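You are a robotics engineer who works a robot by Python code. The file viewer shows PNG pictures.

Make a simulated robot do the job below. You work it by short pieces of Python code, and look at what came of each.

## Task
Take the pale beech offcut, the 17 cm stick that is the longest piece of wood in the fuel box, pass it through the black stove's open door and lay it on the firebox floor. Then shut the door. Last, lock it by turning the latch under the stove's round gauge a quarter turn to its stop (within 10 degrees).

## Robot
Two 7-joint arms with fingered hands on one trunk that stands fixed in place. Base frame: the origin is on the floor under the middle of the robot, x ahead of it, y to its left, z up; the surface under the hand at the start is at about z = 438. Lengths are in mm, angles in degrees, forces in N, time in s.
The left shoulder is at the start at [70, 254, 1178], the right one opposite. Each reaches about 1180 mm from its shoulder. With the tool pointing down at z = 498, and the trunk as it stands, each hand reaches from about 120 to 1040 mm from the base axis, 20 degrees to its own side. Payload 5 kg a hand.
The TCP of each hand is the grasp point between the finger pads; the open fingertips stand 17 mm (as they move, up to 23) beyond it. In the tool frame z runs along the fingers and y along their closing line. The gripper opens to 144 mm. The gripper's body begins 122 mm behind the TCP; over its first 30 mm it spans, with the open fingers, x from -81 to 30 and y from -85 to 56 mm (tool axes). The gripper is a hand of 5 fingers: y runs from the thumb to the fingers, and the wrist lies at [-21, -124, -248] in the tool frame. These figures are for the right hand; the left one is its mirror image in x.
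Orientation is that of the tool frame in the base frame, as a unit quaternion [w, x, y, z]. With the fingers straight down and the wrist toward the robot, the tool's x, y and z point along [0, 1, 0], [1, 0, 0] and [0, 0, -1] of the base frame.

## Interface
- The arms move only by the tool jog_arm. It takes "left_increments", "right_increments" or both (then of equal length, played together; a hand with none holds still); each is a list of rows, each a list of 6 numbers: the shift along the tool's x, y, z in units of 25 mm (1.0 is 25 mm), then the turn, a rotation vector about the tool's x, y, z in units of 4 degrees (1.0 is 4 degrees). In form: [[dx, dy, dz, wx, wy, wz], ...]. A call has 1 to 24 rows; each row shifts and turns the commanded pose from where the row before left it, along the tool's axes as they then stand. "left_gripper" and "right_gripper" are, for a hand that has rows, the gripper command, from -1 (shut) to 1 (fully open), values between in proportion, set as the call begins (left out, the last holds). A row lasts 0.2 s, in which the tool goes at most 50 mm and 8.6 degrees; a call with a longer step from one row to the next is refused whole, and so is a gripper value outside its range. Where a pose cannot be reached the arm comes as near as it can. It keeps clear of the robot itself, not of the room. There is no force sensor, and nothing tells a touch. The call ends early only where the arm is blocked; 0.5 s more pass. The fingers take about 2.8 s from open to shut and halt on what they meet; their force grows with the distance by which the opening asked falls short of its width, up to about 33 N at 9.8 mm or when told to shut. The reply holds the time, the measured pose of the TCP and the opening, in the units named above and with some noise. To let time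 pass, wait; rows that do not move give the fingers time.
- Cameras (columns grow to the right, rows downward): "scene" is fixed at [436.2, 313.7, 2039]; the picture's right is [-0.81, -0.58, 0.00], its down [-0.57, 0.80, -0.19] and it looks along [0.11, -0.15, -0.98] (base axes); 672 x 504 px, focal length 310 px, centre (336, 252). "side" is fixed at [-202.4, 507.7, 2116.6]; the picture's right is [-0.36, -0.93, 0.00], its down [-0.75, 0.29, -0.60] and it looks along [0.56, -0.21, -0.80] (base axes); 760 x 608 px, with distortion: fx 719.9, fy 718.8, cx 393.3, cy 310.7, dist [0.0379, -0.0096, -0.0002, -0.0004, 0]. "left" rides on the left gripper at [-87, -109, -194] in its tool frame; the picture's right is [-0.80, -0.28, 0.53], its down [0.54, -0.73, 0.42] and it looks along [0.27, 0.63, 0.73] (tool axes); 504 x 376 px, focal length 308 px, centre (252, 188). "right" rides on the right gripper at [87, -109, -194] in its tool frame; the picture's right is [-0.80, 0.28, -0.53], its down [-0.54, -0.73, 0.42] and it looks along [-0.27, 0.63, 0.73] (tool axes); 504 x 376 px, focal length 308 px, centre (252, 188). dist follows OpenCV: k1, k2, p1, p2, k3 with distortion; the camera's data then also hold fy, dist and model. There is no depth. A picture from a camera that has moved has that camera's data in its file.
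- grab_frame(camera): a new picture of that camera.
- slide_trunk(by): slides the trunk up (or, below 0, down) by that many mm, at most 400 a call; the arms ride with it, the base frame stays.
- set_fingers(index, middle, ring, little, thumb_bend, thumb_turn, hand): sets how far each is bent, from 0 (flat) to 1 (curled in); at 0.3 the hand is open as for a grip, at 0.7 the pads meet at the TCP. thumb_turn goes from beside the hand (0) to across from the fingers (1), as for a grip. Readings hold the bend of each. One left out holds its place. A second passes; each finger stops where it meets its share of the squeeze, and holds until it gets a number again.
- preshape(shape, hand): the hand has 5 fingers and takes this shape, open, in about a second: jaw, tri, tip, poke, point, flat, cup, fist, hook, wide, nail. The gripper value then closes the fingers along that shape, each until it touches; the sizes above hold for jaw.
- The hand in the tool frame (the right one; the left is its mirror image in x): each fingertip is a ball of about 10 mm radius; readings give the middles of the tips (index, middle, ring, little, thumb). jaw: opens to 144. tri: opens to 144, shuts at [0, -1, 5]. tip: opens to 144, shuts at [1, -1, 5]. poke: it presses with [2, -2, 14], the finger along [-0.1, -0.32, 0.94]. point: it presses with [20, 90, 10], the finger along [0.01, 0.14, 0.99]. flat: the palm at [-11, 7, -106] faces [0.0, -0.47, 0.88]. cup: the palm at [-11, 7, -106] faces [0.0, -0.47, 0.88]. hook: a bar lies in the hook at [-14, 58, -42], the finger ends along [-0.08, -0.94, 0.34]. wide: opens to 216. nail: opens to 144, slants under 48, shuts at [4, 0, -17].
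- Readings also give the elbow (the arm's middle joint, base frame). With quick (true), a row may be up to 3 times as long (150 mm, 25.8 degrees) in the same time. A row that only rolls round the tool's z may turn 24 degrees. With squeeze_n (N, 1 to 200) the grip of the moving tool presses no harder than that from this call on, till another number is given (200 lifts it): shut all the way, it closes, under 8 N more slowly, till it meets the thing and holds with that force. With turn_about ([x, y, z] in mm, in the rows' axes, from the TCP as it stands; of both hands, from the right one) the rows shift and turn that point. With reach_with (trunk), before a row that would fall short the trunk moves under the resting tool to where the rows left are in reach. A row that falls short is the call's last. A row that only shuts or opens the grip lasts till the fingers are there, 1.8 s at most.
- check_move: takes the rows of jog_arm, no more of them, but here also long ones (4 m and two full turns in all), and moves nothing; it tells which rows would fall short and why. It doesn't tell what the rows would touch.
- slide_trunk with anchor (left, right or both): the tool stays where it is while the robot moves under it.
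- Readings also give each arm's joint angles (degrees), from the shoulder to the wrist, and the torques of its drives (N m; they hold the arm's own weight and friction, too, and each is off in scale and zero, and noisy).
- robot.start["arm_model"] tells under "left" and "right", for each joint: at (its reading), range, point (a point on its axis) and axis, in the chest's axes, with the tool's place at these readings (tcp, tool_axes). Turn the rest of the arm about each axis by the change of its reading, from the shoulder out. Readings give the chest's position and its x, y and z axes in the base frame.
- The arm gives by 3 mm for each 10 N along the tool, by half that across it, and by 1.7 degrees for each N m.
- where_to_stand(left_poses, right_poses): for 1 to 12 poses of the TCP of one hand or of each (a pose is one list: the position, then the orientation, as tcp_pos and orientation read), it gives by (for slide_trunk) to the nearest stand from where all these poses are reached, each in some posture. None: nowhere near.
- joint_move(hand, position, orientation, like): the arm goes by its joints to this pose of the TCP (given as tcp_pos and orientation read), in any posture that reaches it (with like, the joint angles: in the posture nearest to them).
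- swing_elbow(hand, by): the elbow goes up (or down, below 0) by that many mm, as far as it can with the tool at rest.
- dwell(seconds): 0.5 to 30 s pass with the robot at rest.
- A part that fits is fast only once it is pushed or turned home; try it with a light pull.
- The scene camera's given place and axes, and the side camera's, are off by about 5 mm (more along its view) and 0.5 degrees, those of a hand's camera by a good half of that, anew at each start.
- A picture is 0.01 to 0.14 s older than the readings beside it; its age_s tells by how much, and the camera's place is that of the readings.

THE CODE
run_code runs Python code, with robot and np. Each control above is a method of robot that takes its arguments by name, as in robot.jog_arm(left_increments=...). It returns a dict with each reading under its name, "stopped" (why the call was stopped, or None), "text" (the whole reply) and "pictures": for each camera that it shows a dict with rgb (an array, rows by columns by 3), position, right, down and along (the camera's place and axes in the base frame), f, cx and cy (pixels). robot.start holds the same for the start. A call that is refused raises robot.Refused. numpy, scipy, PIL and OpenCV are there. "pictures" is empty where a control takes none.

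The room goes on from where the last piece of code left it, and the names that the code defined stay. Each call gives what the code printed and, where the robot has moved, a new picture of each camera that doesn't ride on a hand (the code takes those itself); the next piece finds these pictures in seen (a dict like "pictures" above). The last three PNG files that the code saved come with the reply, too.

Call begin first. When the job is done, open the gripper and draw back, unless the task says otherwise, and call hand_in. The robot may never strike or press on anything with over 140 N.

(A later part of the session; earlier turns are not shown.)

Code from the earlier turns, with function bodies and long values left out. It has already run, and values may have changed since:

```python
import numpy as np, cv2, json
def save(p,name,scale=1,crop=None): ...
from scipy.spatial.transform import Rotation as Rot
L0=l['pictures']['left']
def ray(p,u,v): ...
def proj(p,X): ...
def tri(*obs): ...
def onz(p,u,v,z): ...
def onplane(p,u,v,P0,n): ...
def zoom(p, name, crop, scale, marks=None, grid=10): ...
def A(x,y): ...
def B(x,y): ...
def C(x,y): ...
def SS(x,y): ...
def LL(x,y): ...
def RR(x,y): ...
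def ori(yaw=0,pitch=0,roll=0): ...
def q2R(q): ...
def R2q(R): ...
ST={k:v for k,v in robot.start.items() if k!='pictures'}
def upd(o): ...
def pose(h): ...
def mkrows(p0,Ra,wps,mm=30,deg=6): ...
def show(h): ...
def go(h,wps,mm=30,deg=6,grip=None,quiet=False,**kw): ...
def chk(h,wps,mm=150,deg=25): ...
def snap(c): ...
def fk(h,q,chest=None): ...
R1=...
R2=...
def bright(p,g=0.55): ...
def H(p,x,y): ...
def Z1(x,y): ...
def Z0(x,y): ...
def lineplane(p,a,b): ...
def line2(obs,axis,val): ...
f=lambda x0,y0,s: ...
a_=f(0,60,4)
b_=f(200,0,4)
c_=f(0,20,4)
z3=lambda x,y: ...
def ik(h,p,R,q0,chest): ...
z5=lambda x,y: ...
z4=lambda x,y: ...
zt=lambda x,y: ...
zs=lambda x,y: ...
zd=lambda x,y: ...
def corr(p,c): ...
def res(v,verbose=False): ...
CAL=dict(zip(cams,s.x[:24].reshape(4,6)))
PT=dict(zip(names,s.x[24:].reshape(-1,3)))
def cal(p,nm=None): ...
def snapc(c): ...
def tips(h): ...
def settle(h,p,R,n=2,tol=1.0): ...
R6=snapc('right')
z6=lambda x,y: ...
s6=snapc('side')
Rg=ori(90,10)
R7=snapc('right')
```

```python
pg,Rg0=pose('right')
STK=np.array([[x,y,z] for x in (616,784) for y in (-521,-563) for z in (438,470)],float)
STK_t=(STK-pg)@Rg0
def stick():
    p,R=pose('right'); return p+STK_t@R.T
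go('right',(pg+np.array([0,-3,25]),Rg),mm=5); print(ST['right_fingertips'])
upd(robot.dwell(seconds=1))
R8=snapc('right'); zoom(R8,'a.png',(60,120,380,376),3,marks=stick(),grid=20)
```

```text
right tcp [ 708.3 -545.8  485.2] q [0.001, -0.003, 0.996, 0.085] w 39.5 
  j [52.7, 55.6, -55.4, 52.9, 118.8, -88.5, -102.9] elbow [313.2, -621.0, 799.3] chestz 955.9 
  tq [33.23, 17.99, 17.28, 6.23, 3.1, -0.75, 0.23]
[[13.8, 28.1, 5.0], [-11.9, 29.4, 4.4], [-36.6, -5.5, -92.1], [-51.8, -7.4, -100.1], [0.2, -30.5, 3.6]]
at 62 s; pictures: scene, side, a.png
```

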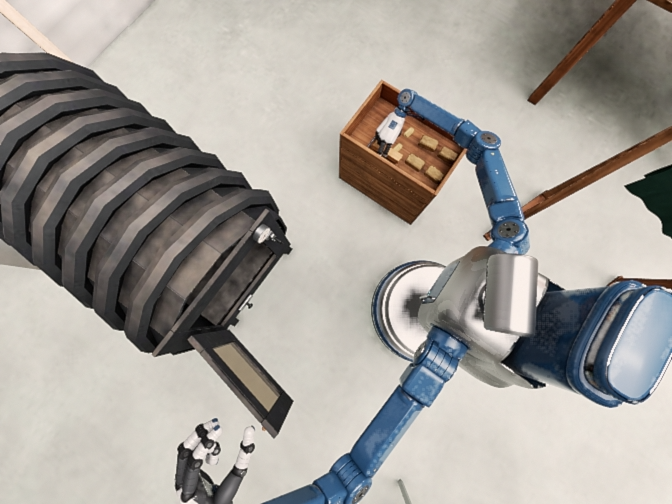

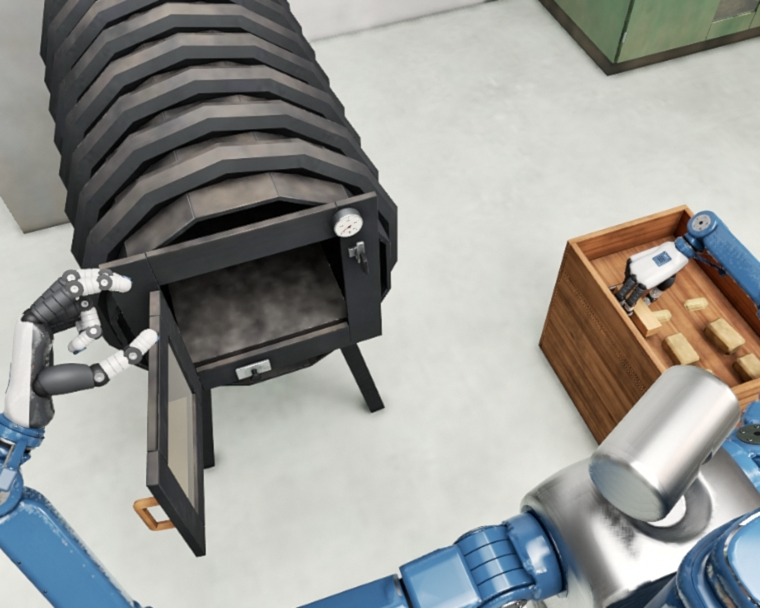

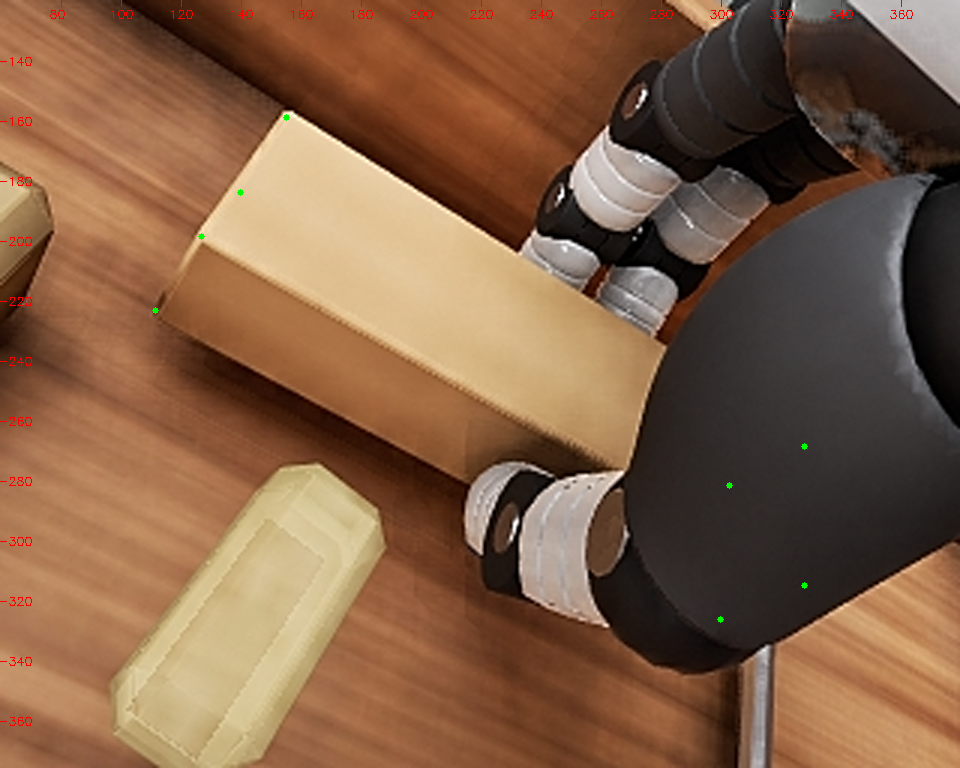

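```python
go('right',(np.array([705,-560,600]),Rg),mm=12)
w=[(np.array([705,-530,720]),ori(85,10)),(np.array([700,-220,760]),ori(45,12)),(np.array([620,100,770]),ori(25,18)),(np.array([630,390,760]),ori(10,22))]
o=chk('right',w+[(np.array([865,400,750]),ori(10,22)),(np.array([865,400,730]),ori(10,20))])
go('right',w[:2],mm=22,deg=3)
R8=snapc('right'); zoom(R8,'a.png',(60,120,380,376),3,marks=stick(),grid=20)
```

```text
right tcp [ 704.7 -560.3  600.9] q [0.0, 0.0, 0.996, 0.087] w 39.4 
  j [58.1, 60.7, -53.1, 59.7, 119.8, -93.7, -94.5] elbow [296.1, -646.2, 844.0] chestz 956.2 
  tq [32.26, 17.53, 19.54, 6.04, 2.94, -0.39, 0.05]
every row is in reach
right fingertips at the last pose, as now bent (base frame): [[890.0, 418.0, 736.0], [895.0, 393.0, 736.0], [834.0, 358.0, 816.0], [833.0, 341.0, 822.0], [837.0, 395.0, 717.0]]
right tcp [ 700.9 -219.7  760. ] q [0.042, 0.382, 0.918, 0.096] w 39.3 
  j [65.9, 63.4, -58.2, 117.1, 80.0, -54.7, 6.3] elbow [289.9, -659.4, 880.2] chestz 957.9 
  tq [30.97, 7.67, 23.79, 5.04, 0.16, 3.07, 0.15]
at 69 s; pictures: scene, side, a.png
```

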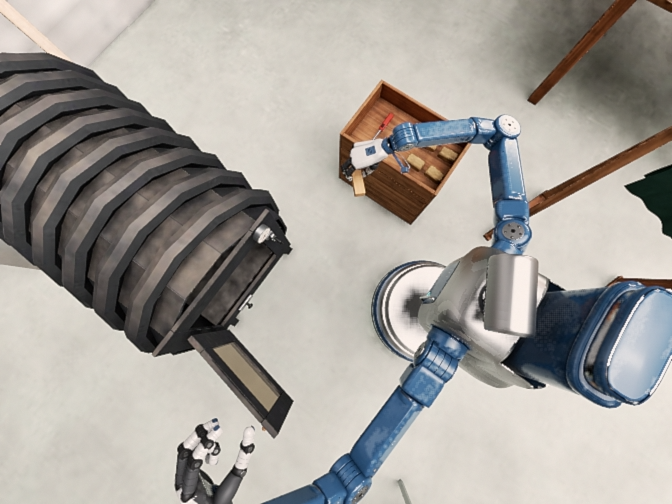

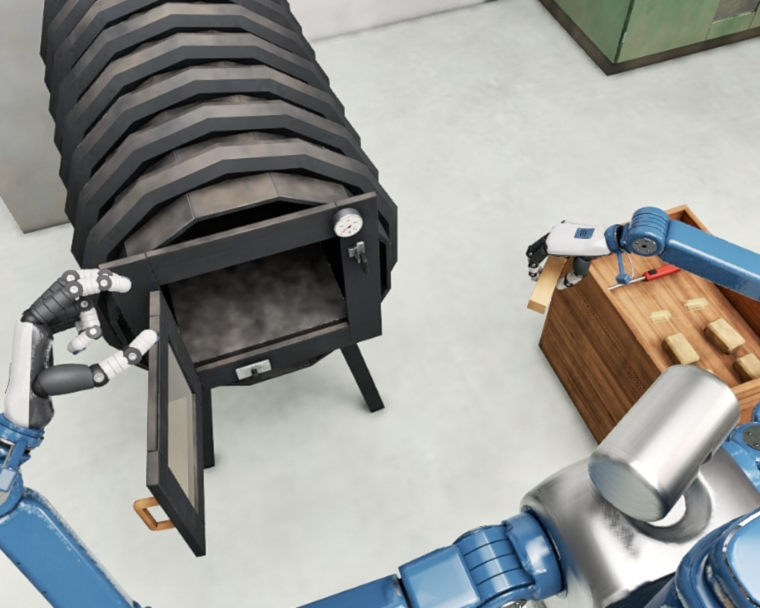

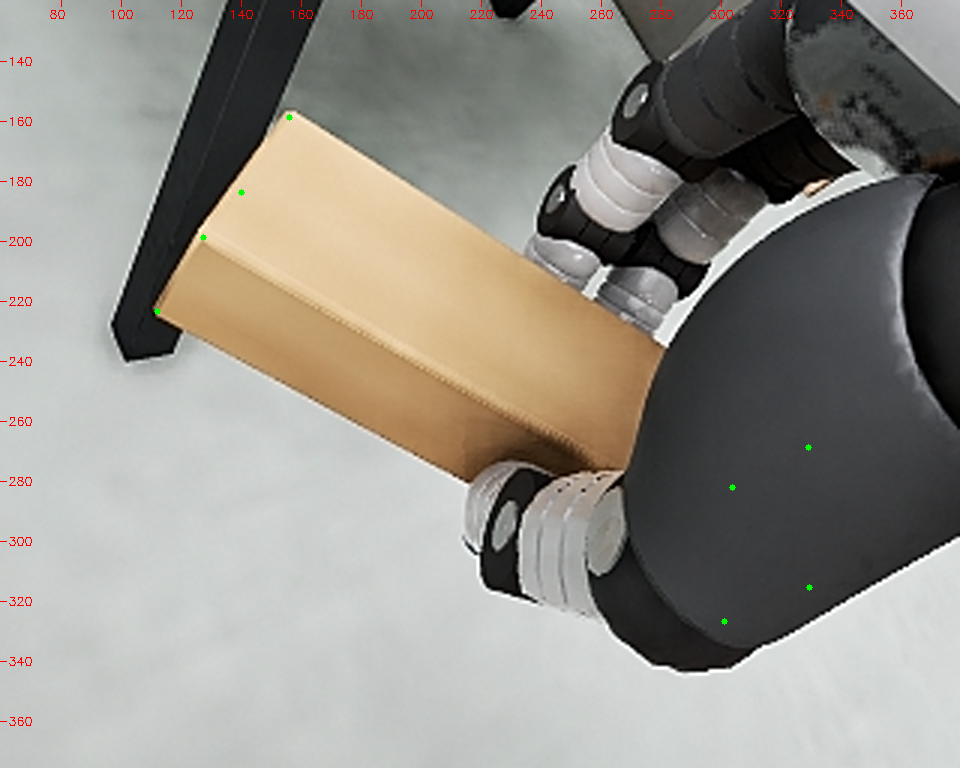

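```python
go('right',w[2:],mm=22,deg=3)
R9=snapc('right'); zoom(bright(R9),'a.png',(0,0,504,376),2,marks=[PT['open_bl'],PT['open_br']],grid=50)
s9=snapc('side'); zoom(bright(s9),'b.png',(140,200,420,480),3,grid=20)
```

```text
right tcp [625.6 388.5 764.5] q [0.12, 0.63, 0.753, 0.145] w 39.4 
  j [85.5, -15.3, -87.0, 91.6, 26.4, -97.5, 89.8] elbow [514.5, -97.7, 920.0] chestz 954.8 
  tq [33.63, -2.67, 22.62, 3.56, -3.41, 0.02, 0.42]
at 76 s; pictures: scene, side, a.png, b.png
```

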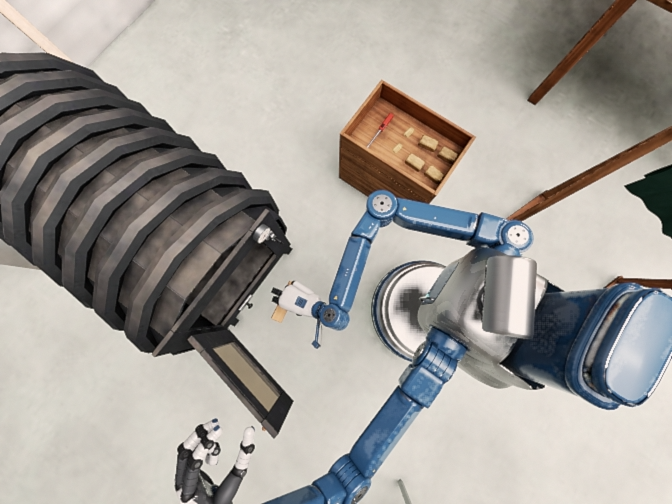

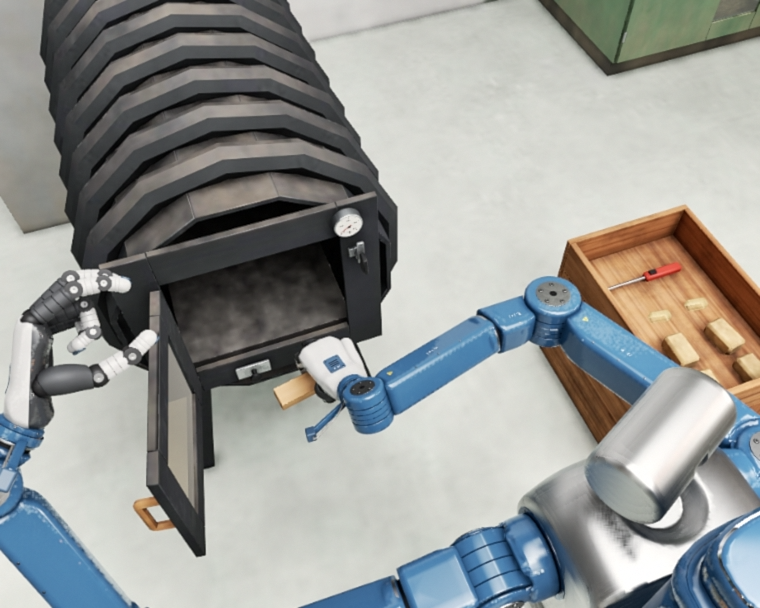

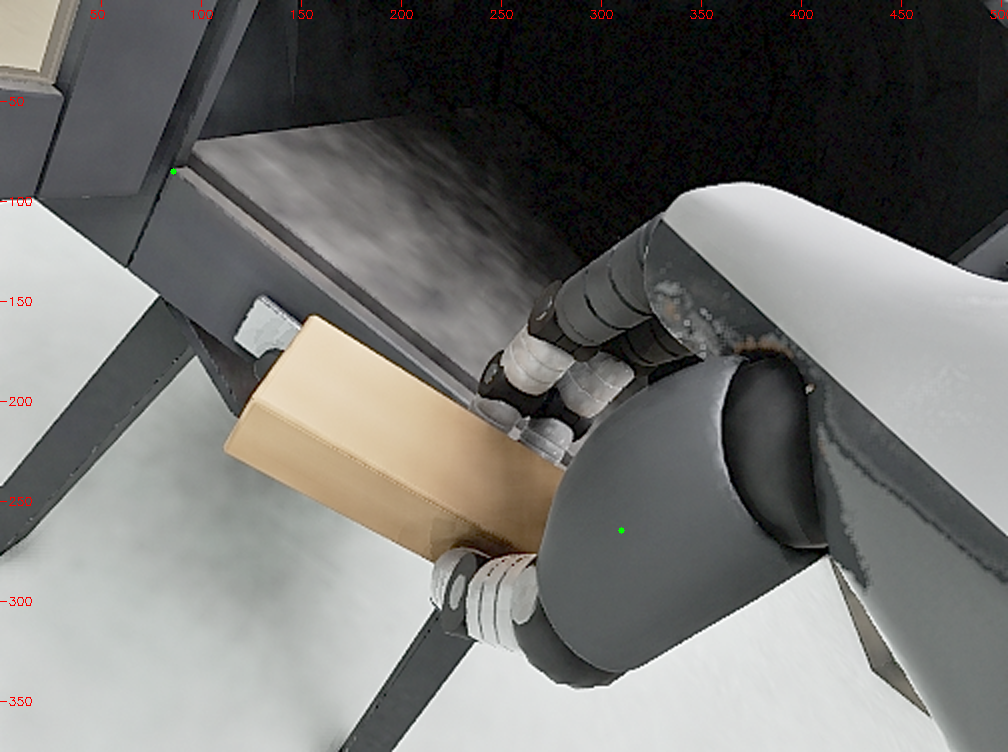

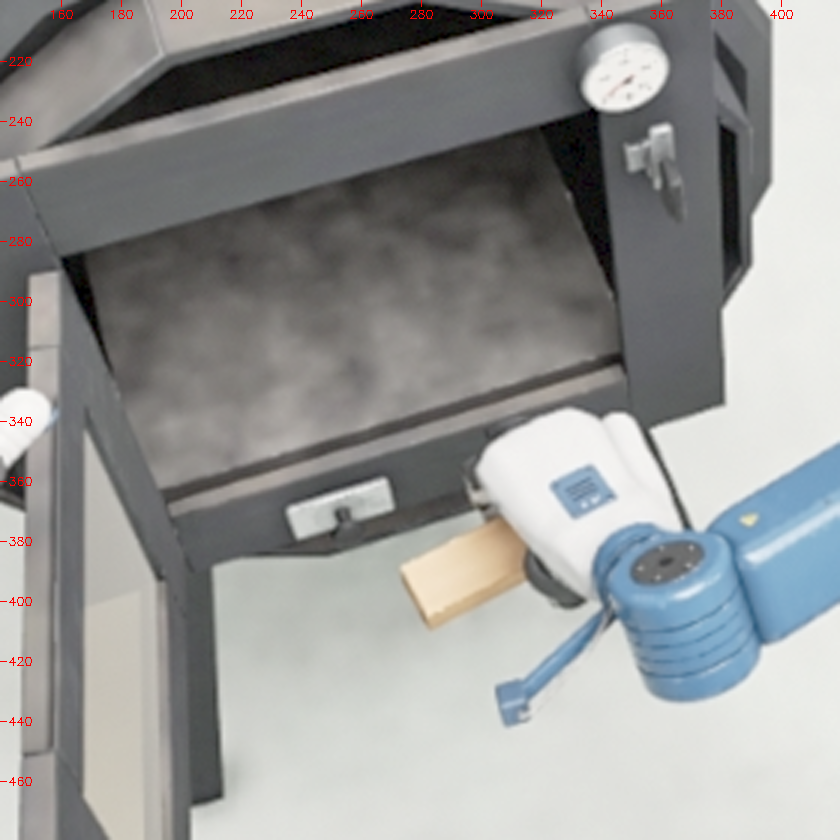

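```python
h2=f(0,0,2); s_=f(140,200,3)
ob=[(cal(R2),a_(270,229),a_(810,845)),(cal(L0),b_(150,880),b_(705,513)),(cal(R1),c_(142,157),c_(590,688)),(R9,h2(192,154),h2(478,382)),(s9,s_(165,490),s_(618,352))]
for y in (350,450,600): print('floor front edge',*line2(ob,1,y))
ob=[(cal(R2),a_(226,252),a_(778,883)),(cal(L0),b_(166,905),b_(728,553)),(cal(R1),c_(92,174),c_(563,732)),(s9,s_(175,517),s_(624,379))]
for y in (350,450,600): print('sill front edge',*line2(ob,1,y))
print(stick().min(0),stick().max(0),pose('right')[0])
zoom(bright(R9),'a.png',(60,40,260,220),5,grid=20)
```

```text
floor front edge [803.5 350.  703.7] [ 0.6 -0.8 -0.6  0.   0.8 -0. ]
floor front edge [802.4 450.  705.5] [ 1.5 -1.1 -0.3 -0.8  0.7 -0. ]
floor front edge [800.7 600.  708.4] [ 2.9 -1.4  0.2 -2.1  0.4 -0. ]
sill front edge [779.6 350.  698.5] [ 1.2 -0.9 -1.4  1.2  0. ]
sill front edge [780.3 450.  698.9] [ 1.5 -0.  -1.9  0.4 -0. ]
sill front edge [781.4 600.  699.4] [ 2.   1.3 -2.6 -0.7 -0. ]
[587.4 310.1 737.1] [664.4 484.  777.6] [625.6 388.5 764.5]
at 76 s; pictures: a.png
```

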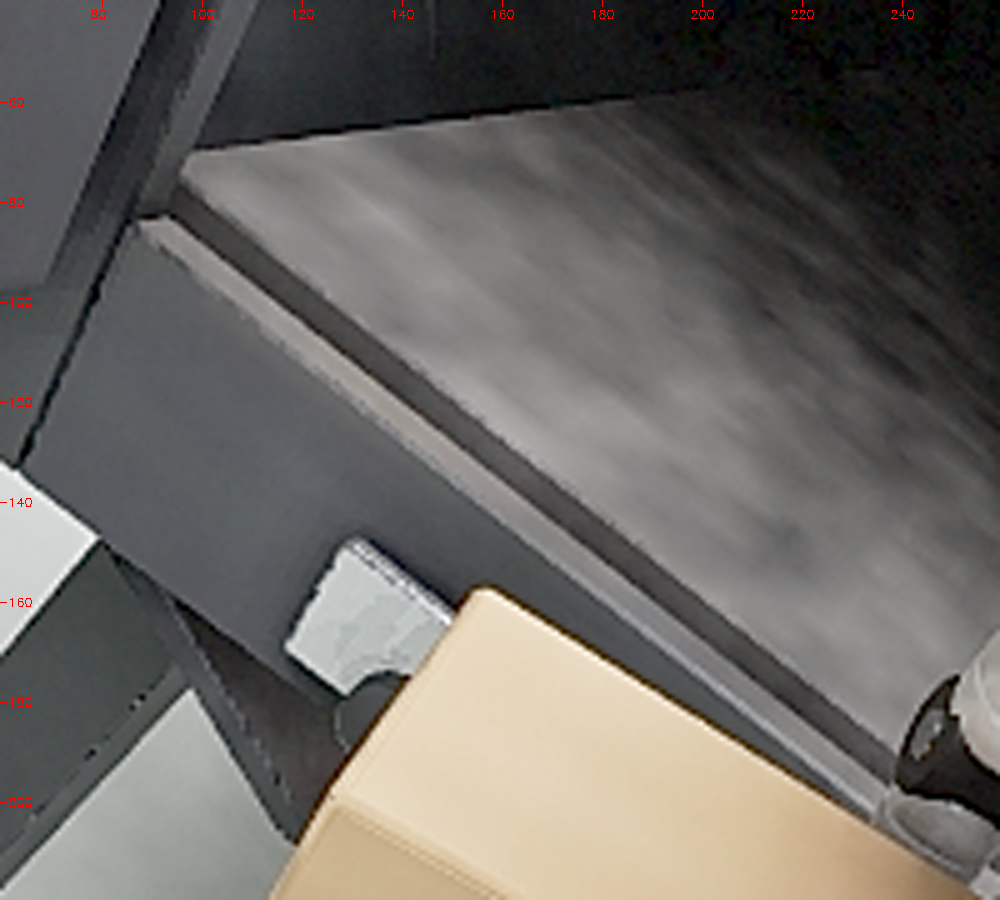

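```python
w=[(np.array([700,408,762]),ori(10,22)),(np.array([800,408,760]),ori(10,22))]
o=chk('right',w+[(np.array([870,402,755]),ori(10,22)),(np.array([870,400,733]),ori(10,20))],mm=40)
if 'fall short' not in o['text']:
    go('right',w,mm=14,deg=3)
    print(fk('right',ST['right_joint angles'])[2][3:6])
    R9=snapc('right'); zoom(bright(R9),'a.png',(0,0,504,376),2,grid=50)
    s9=snapc('side'); zoom(bright(s9),'b.png',(180,180,460,460),3,grid=20)
```

```text
every row is in reach
right fingertips at the last pose, as now bent (base frame): [[897.0, 417.0, 736.0], [903.0, 393.0, 737.0], [841.0, 359.0, 817.0], [840.0, 342.0, 823.0], [845.0, 396.0, 717.0]]
right tcp [803.1 409.7 757.9] q [0.122, 0.631, 0.752, 0.144] w 39.4 
  j [85.1, -18.1, -85.7, 64.1, 26.3, -76.1, 77.8] elbow [503.6, -76.1, 926.8] chestz 961.4 
  tq [41.5, -3.18, 19.95, 5.19, -3.14, 0.75, 0.1]
[[502.3 -71.1 927.4]
 [556.5  60.8 930.2]
 [598.1 351.2 945. ]]
at 79 s; pictures: scene, side, a.png, b.png
```

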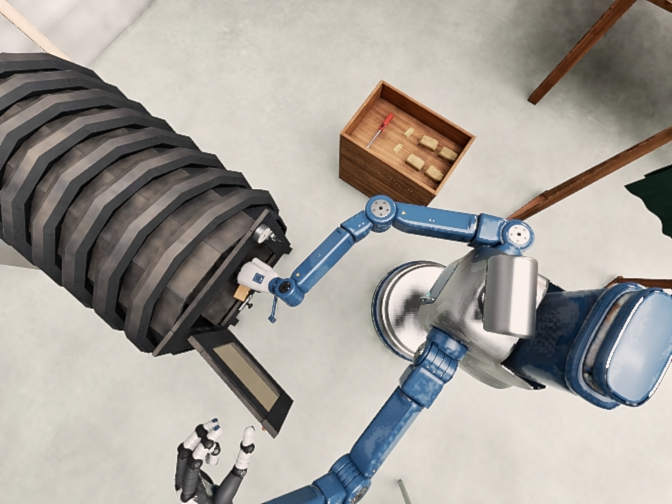

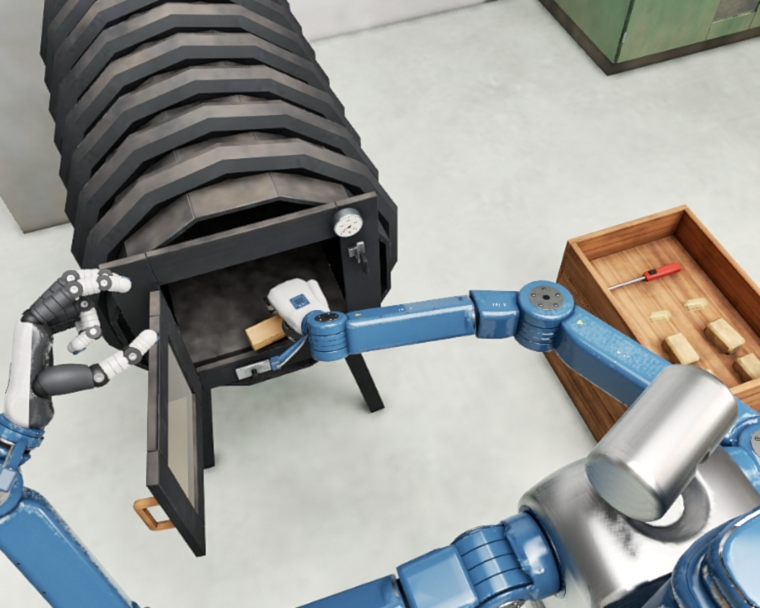

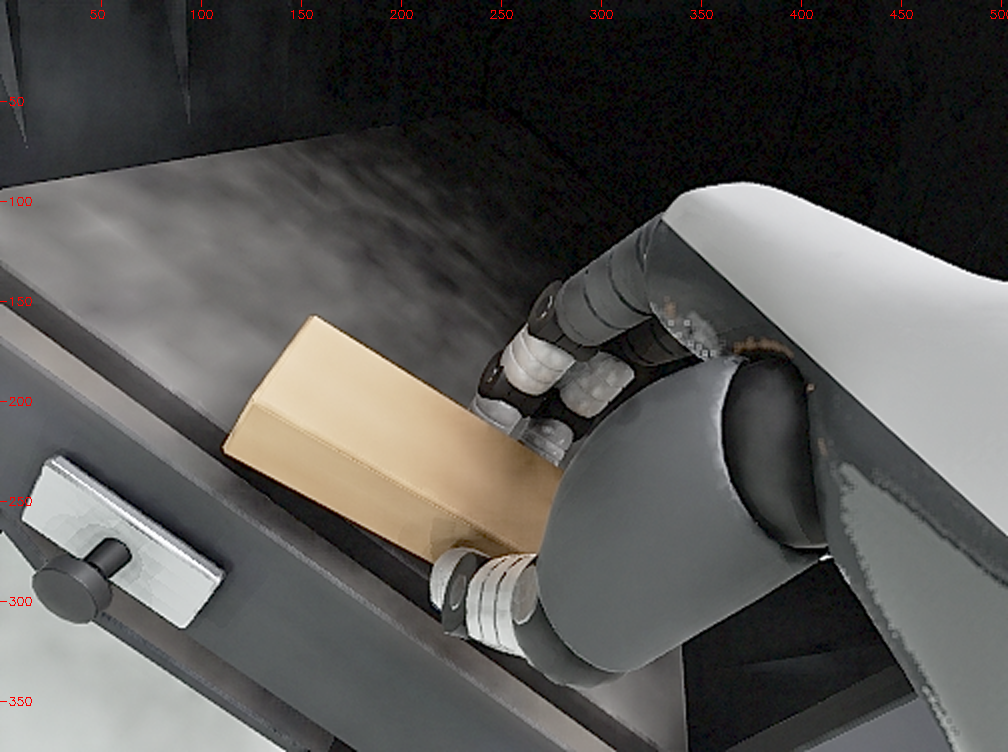

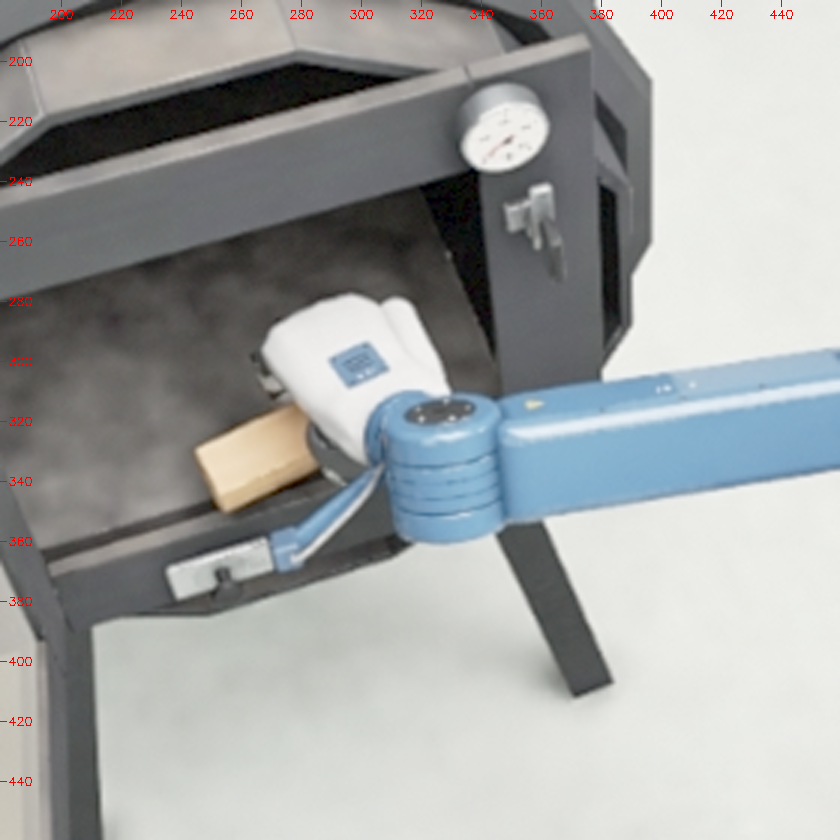

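```python
w=[(np.array([872,396,752]),ori(10,19)),(np.array([872,394,740]),ori(10,18))]
o=chk('right',w+[(np.array([872,394,729]),ori(10,18))],mm=40)
if 'fall short' not in o['text']:
    go('right',w,mm=8,deg=2)
    print(fk('right',ST['right_joint angles'])[2][3:6]); print(stick(), tips('right')[4])
    R9=snapc('right'); zoom(bright(R9),'a.png',(0,0,504,376),2,grid=50)
    s9=snapc('side'); zoom(bright(s9),'b.png',(180,180,460,460),3,grid=20)
```

```text
every row is in reach
right fingertips at the last pose, as now bent (base frame): [[896.0, 409.0, 734.0], [902.0, 385.0, 734.0], [843.0, 351.0, 816.0], [841.0, 334.0, 822.0], [843.0, 388.0, 716.0]]
right tcp [869.4 392.2 741.2] q [0.102, 0.633, 0.757, 0.124] w 39.4 
  j [85.0, -19.7, -84.1, 51.2, 30.5, -67.5, 70.0] elbow [498.9, -61.7, 923.9] chestz 956.2 
  tq [42.96, -3.83, 15.94, 4.29, -2.82, 1.09, 0.18]
[[498.4 -58.2 922.8]
 [577.5  60.6 923.9]
 [675.7 337.1 937.5]]
[[876.9 487.5 721.6]
 [872.3 486.5 753.2]
 [836.  480.  715.4]
 [831.4 479.1 747. ]
 [907.1 322.2 720.9]
 [902.5 321.2 752.5]
 [866.3 314.8 714.7]
 [861.6 313.8 746.3]] [842.  387.5 728.1]
at 83 s; pictures: scene, side, a.png, b.png
```

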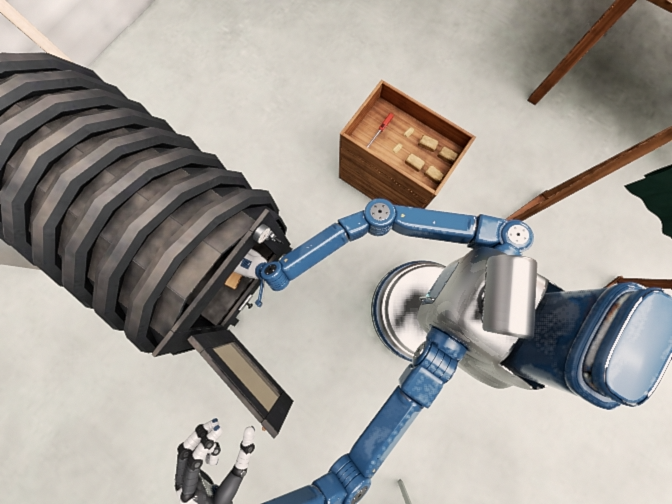

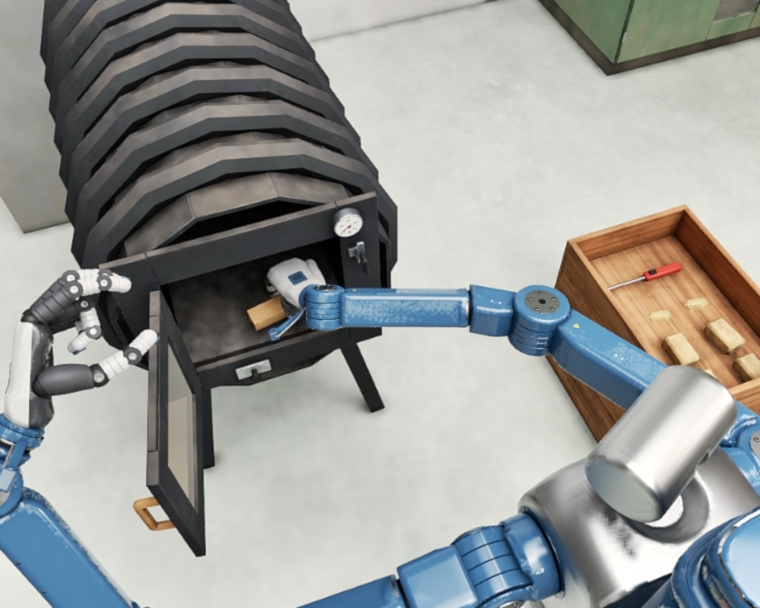

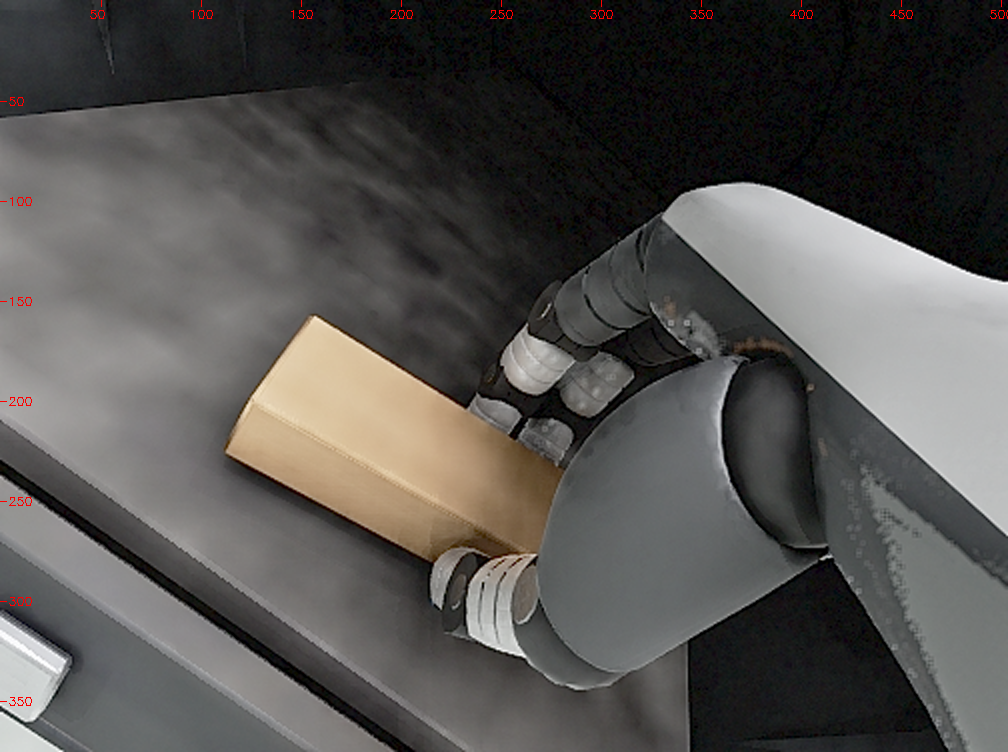

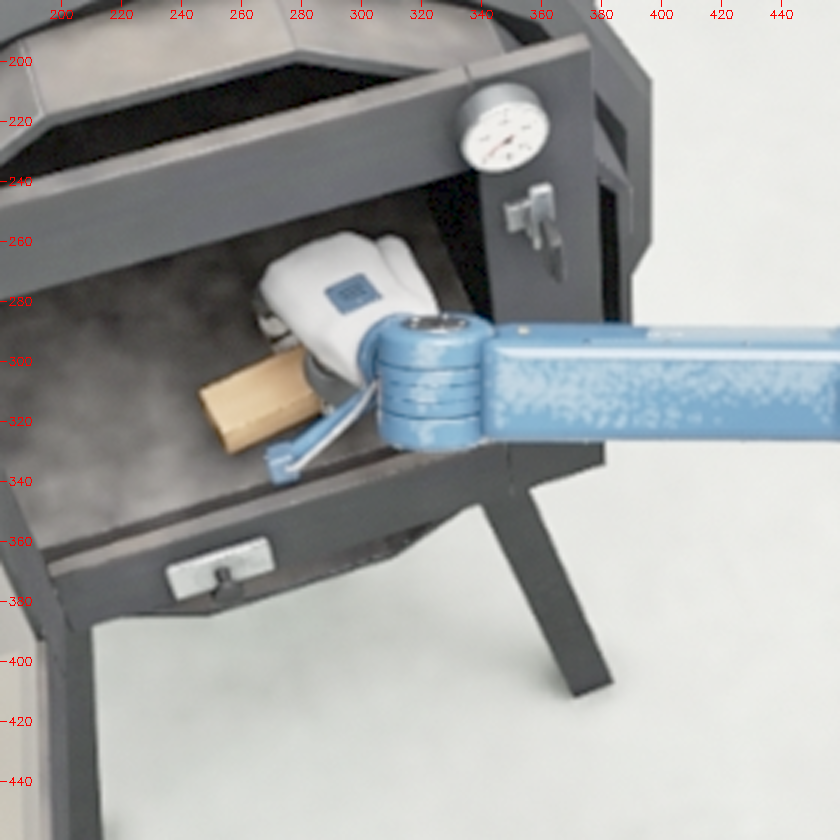

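```python
def step(h,d,rv=(0,0,0),n=1,**kw):
    p,R=pose(h)
    row=[float(x) for x in list(R.T@np.array(d,float)/25/n)+list(R.T@np.array(rv,float)/4/n)]
    o=upd(robot.jog_arm(**{h+'_increments':[row]*n},**kw))
    if o['stopped']: print('STOPPED',o['stopped'])
    return o
def corner(p):
    im=p['rgb'].astype(int); m=((im[...,0]-im[...,2])>35)&(im[...,0]>110); m[:,230:]=0
    ys,xs=np.nonzero(m); return (xs.mean().round(2),ys.mean().round(2),len(xs))
w=(np.array([876,390,740]),ori(10,17))
o=chk('right',[w,(np.array([876,390,728]),ori(10,17))],mm=10)
if 'fall short' not in o['text']: go('right',w,mm=4,deg=1)
print(corner(snap('right')))
for i in range(3):
    step('right',(0,0,-2.5)); print(pose('right')[0],stick()[:,2].min().round(1),ST['right_joint torques'],corner(snap('right')))
R9=snapc('right'); zoom(bright(R9),'a.png',(0,0,504,376),2,grid=50)
```

```text
every row is in reach
right fingertips at the last pose, as now bent (base frame): [[903.0, 407.0, 731.0], [908.0, 383.0, 731.0], [851.0, 350.0, 815.0], [850.0, 333.0, 821.0], [849.0, 386.0, 715.0]]
right tcp [876.3 391.2 738.6] q [0.094, 0.635, 0.758, 0.112] w 39.4 
  j [84.4, -20.7, -83.5, 47.8, 31.8, -66.3, 67.7] elbow [493.5, -53.5, 931.9] chestz 967.6 
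  tq [44.22, -2.9, 16.07, 5.79, -2.67, 1.09, 0.15]
(np.float64(175.5), np.float64(213.38), 7544)
[876.2 389.9 735.7] 709.9 [43.4, -4.06, 15.99, 5.02, -2.84, 1.33, 0.2] (np.float64(175.7), np.float64(213.46), 7555)
[876.7 389.9 734.7] 708.9 [44.21, -3.67, 15.55, 5.84, -2.71, 1.19, 0.27] (np.float64(176.12), np.float64(210.21), 6817)
[877.3 390.9 731.6] 705.8 [43.76, -3.07, 15.51, 6.2, -2.74, 1.31, 0.22] (np.float64(176.95), np.float64(210.37), 6826)
at 85 s; pictures: scene, side, a.png
```

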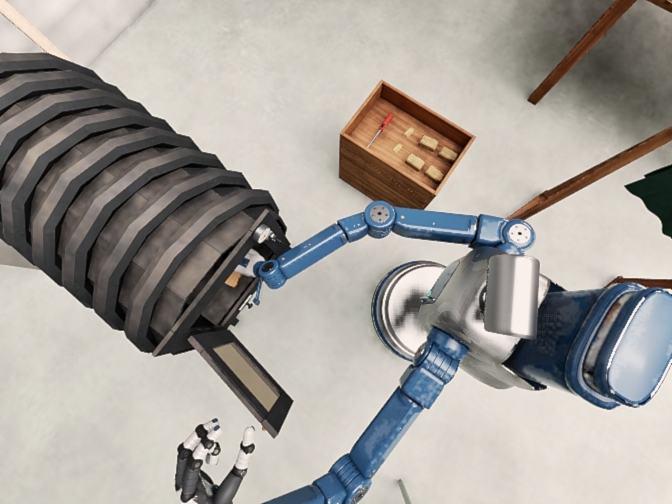

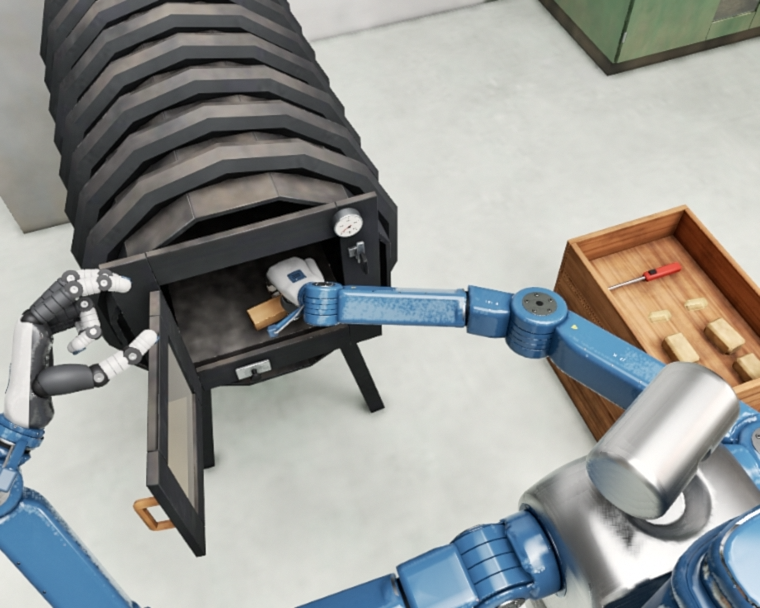

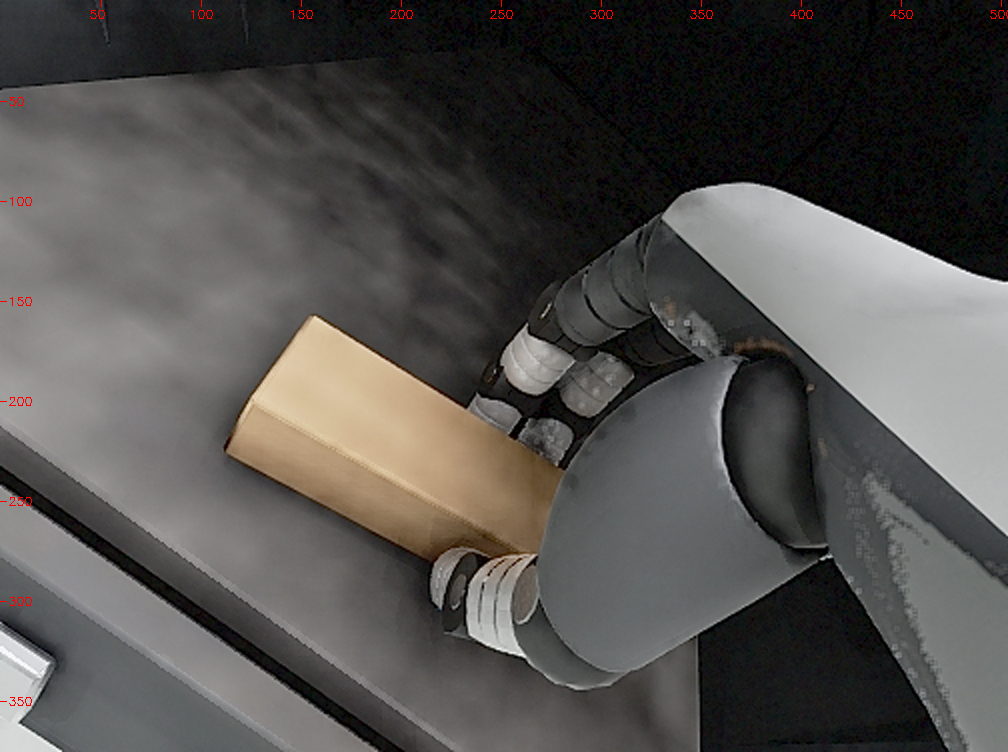

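```python
for i in range(5):
    step('right',(0,0,-2)); t=ST['right_joint torques']
    print(pose('right')[0],stick()[:,2].min().round(1),t,corner(snap('right')),ST['right_fingertips'][4])
    if t[0]<41: break
R9=snapc('right'); zoom(bright(R9),'a.png',(0,0,504,376),2,grid=50,marks=stick())
```

```text
[876.6 389.2 729.9] 704.1 [43.56, -4.65, 15.77, 5.2, -2.6, 1.23, 0.1] (np.float64(177.1), np.float64(210.56), 6867) [0.2, -30.5, 3.6]
[877.6 390.3 728.5] 702.7 [42.93, -4.49, 16.15, 5.32, -2.68, 1.14, 0.22] (np.float64(177.62), np.float64(210.18), 6776) [0.2, -30.5, 3.6]
[875.8 390.1 725.8] 699.9 [41.63, -4.03, 14.67, 5.04, -2.27, 1.08, -0.08] (np.float64(178.15), np.float64(207.42), 6361) [-0.9, -30.4, 3.5]
[876.  390.4 725.7] 699.8 [41.54, -4.45, 13.13, 4.54, -2.15, 1.28, 0.06] (np.float64(178.29), np.float64(207.34), 6286) [-0.9, -30.4, 3.5]
[875.5 390.2 725.3] 699.4 [38.02, -2.92, 13.37, 4.68, -1.76, 0.55, -0.07] (np.float64(177.7), np.float64(208.38), 6674) [-0.9, -30.4, 3.5]
at 88 s; pictures: scene, side, a.png
```

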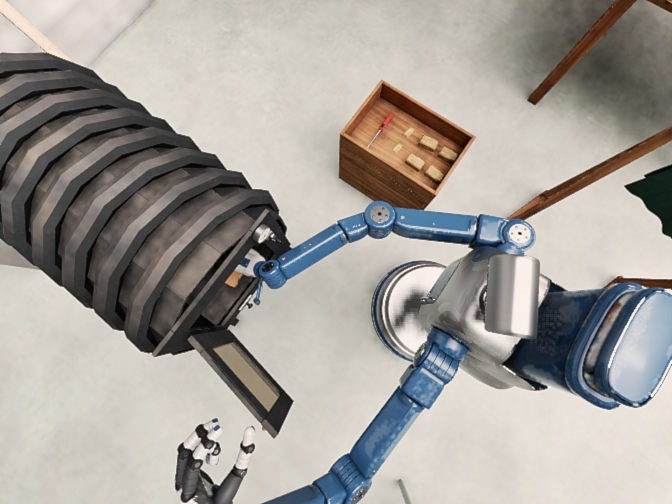

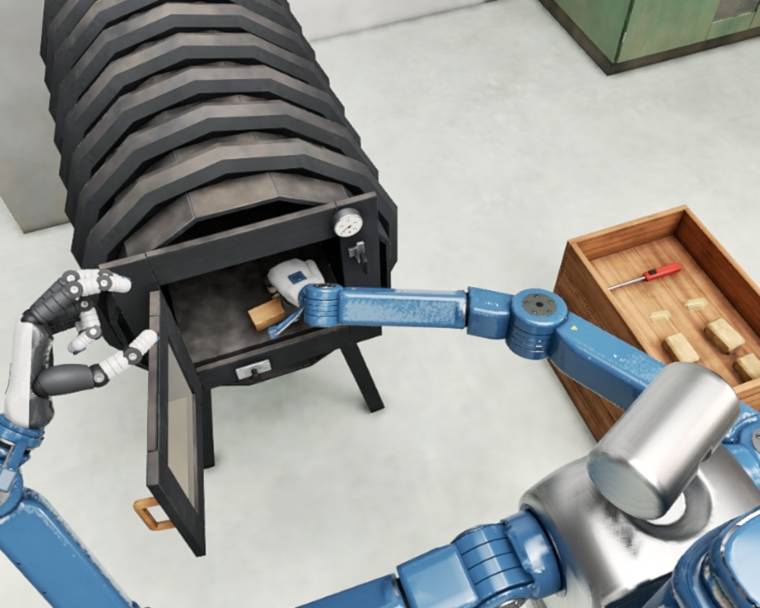

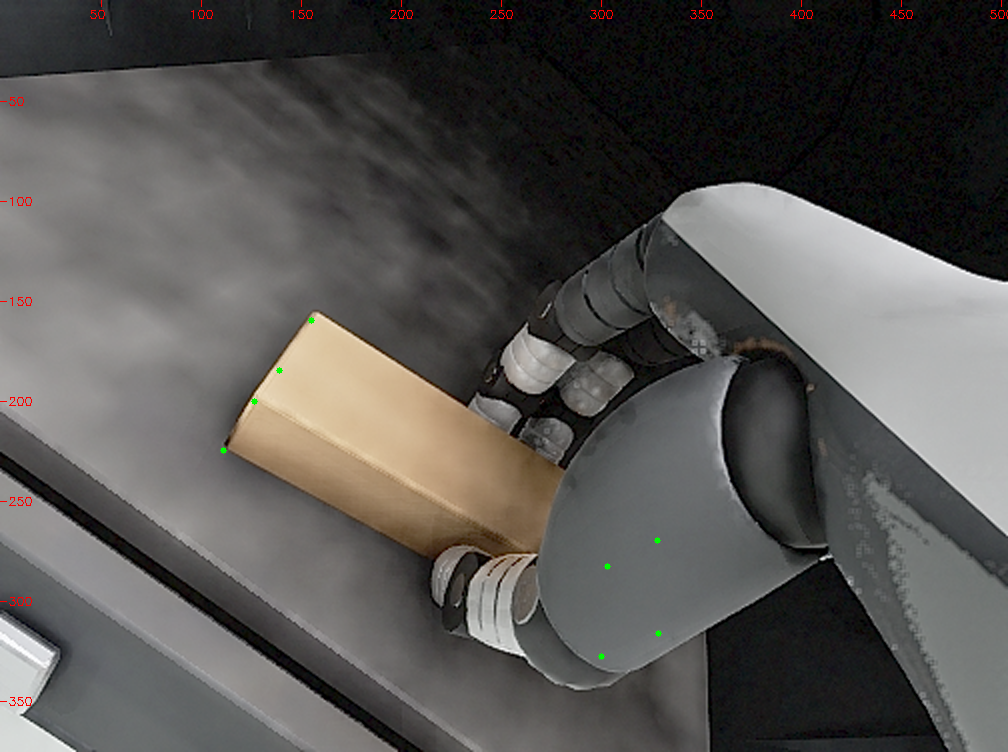

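```python
step('right',(0,0,3))
upd(robot.jog_arm(right_increments=[[0]*6]*2,right_gripper=-0.42)); print(ST['right_gripper_width'])
upd(robot.jog_arm(right_increments=[[0]*6]*2,right_gripper=-0.25)); show('right')
step('right',(0,0,5),right_gripper=-0.1); show('right')
R10=snapc('right'); zoom(bright(R10),'a.png',(0,0,504,376),2,grid=50)
p,R=pose('right')
go('right',(p+np.array([-8,0,50]),ori(10,20)),mm=8,deg=1)
R11=snapc('right'); zoom(bright(R11),'b.png',(0,0,504,376),2,grid=50)
```

```text
43.3
right tcp [877.6 389.7 729.6] q [0.092, 0.64, 0.755, 0.11] w 54.4 
  j [83.6, -21.1, -83.4, 46.8, 31.2, -66.0, 67.9] elbow [492.2, -50.6, 923.9] chestz 968.1 
  tq [35.97, -5.41, 12.28, 5.66, -0.59, 0.31, -0.22]
right tcp [877.5 390.  731.8] q [0.092, 0.639, 0.756, 0.109] w 69.8 
  j [83.8, -21.2, -83.1, 46.6, 31.4, -66.1, 67.5] elbow [491.3, -51.6, 927.2] chestz 968.0 
  tq [38.1, -4.98, 12.76, 7.11, -1.41, 0.84, 0.26]
right tcp [869.7 390.4 779.5] q [0.111, 0.632, 0.755, 0.134] w 65.9 
  j [90.3, -18.6, -87.4, 53.4, 35.4, -67.7, 72.2] elbow [501.2, -71.0, 961.2] chestz 954.9 
  tq [43.06, -0.41, 16.63, 2.94, -2.61, 0.89, 0.04]
at 93 s; pictures: scene, side, a.png, b.png
```

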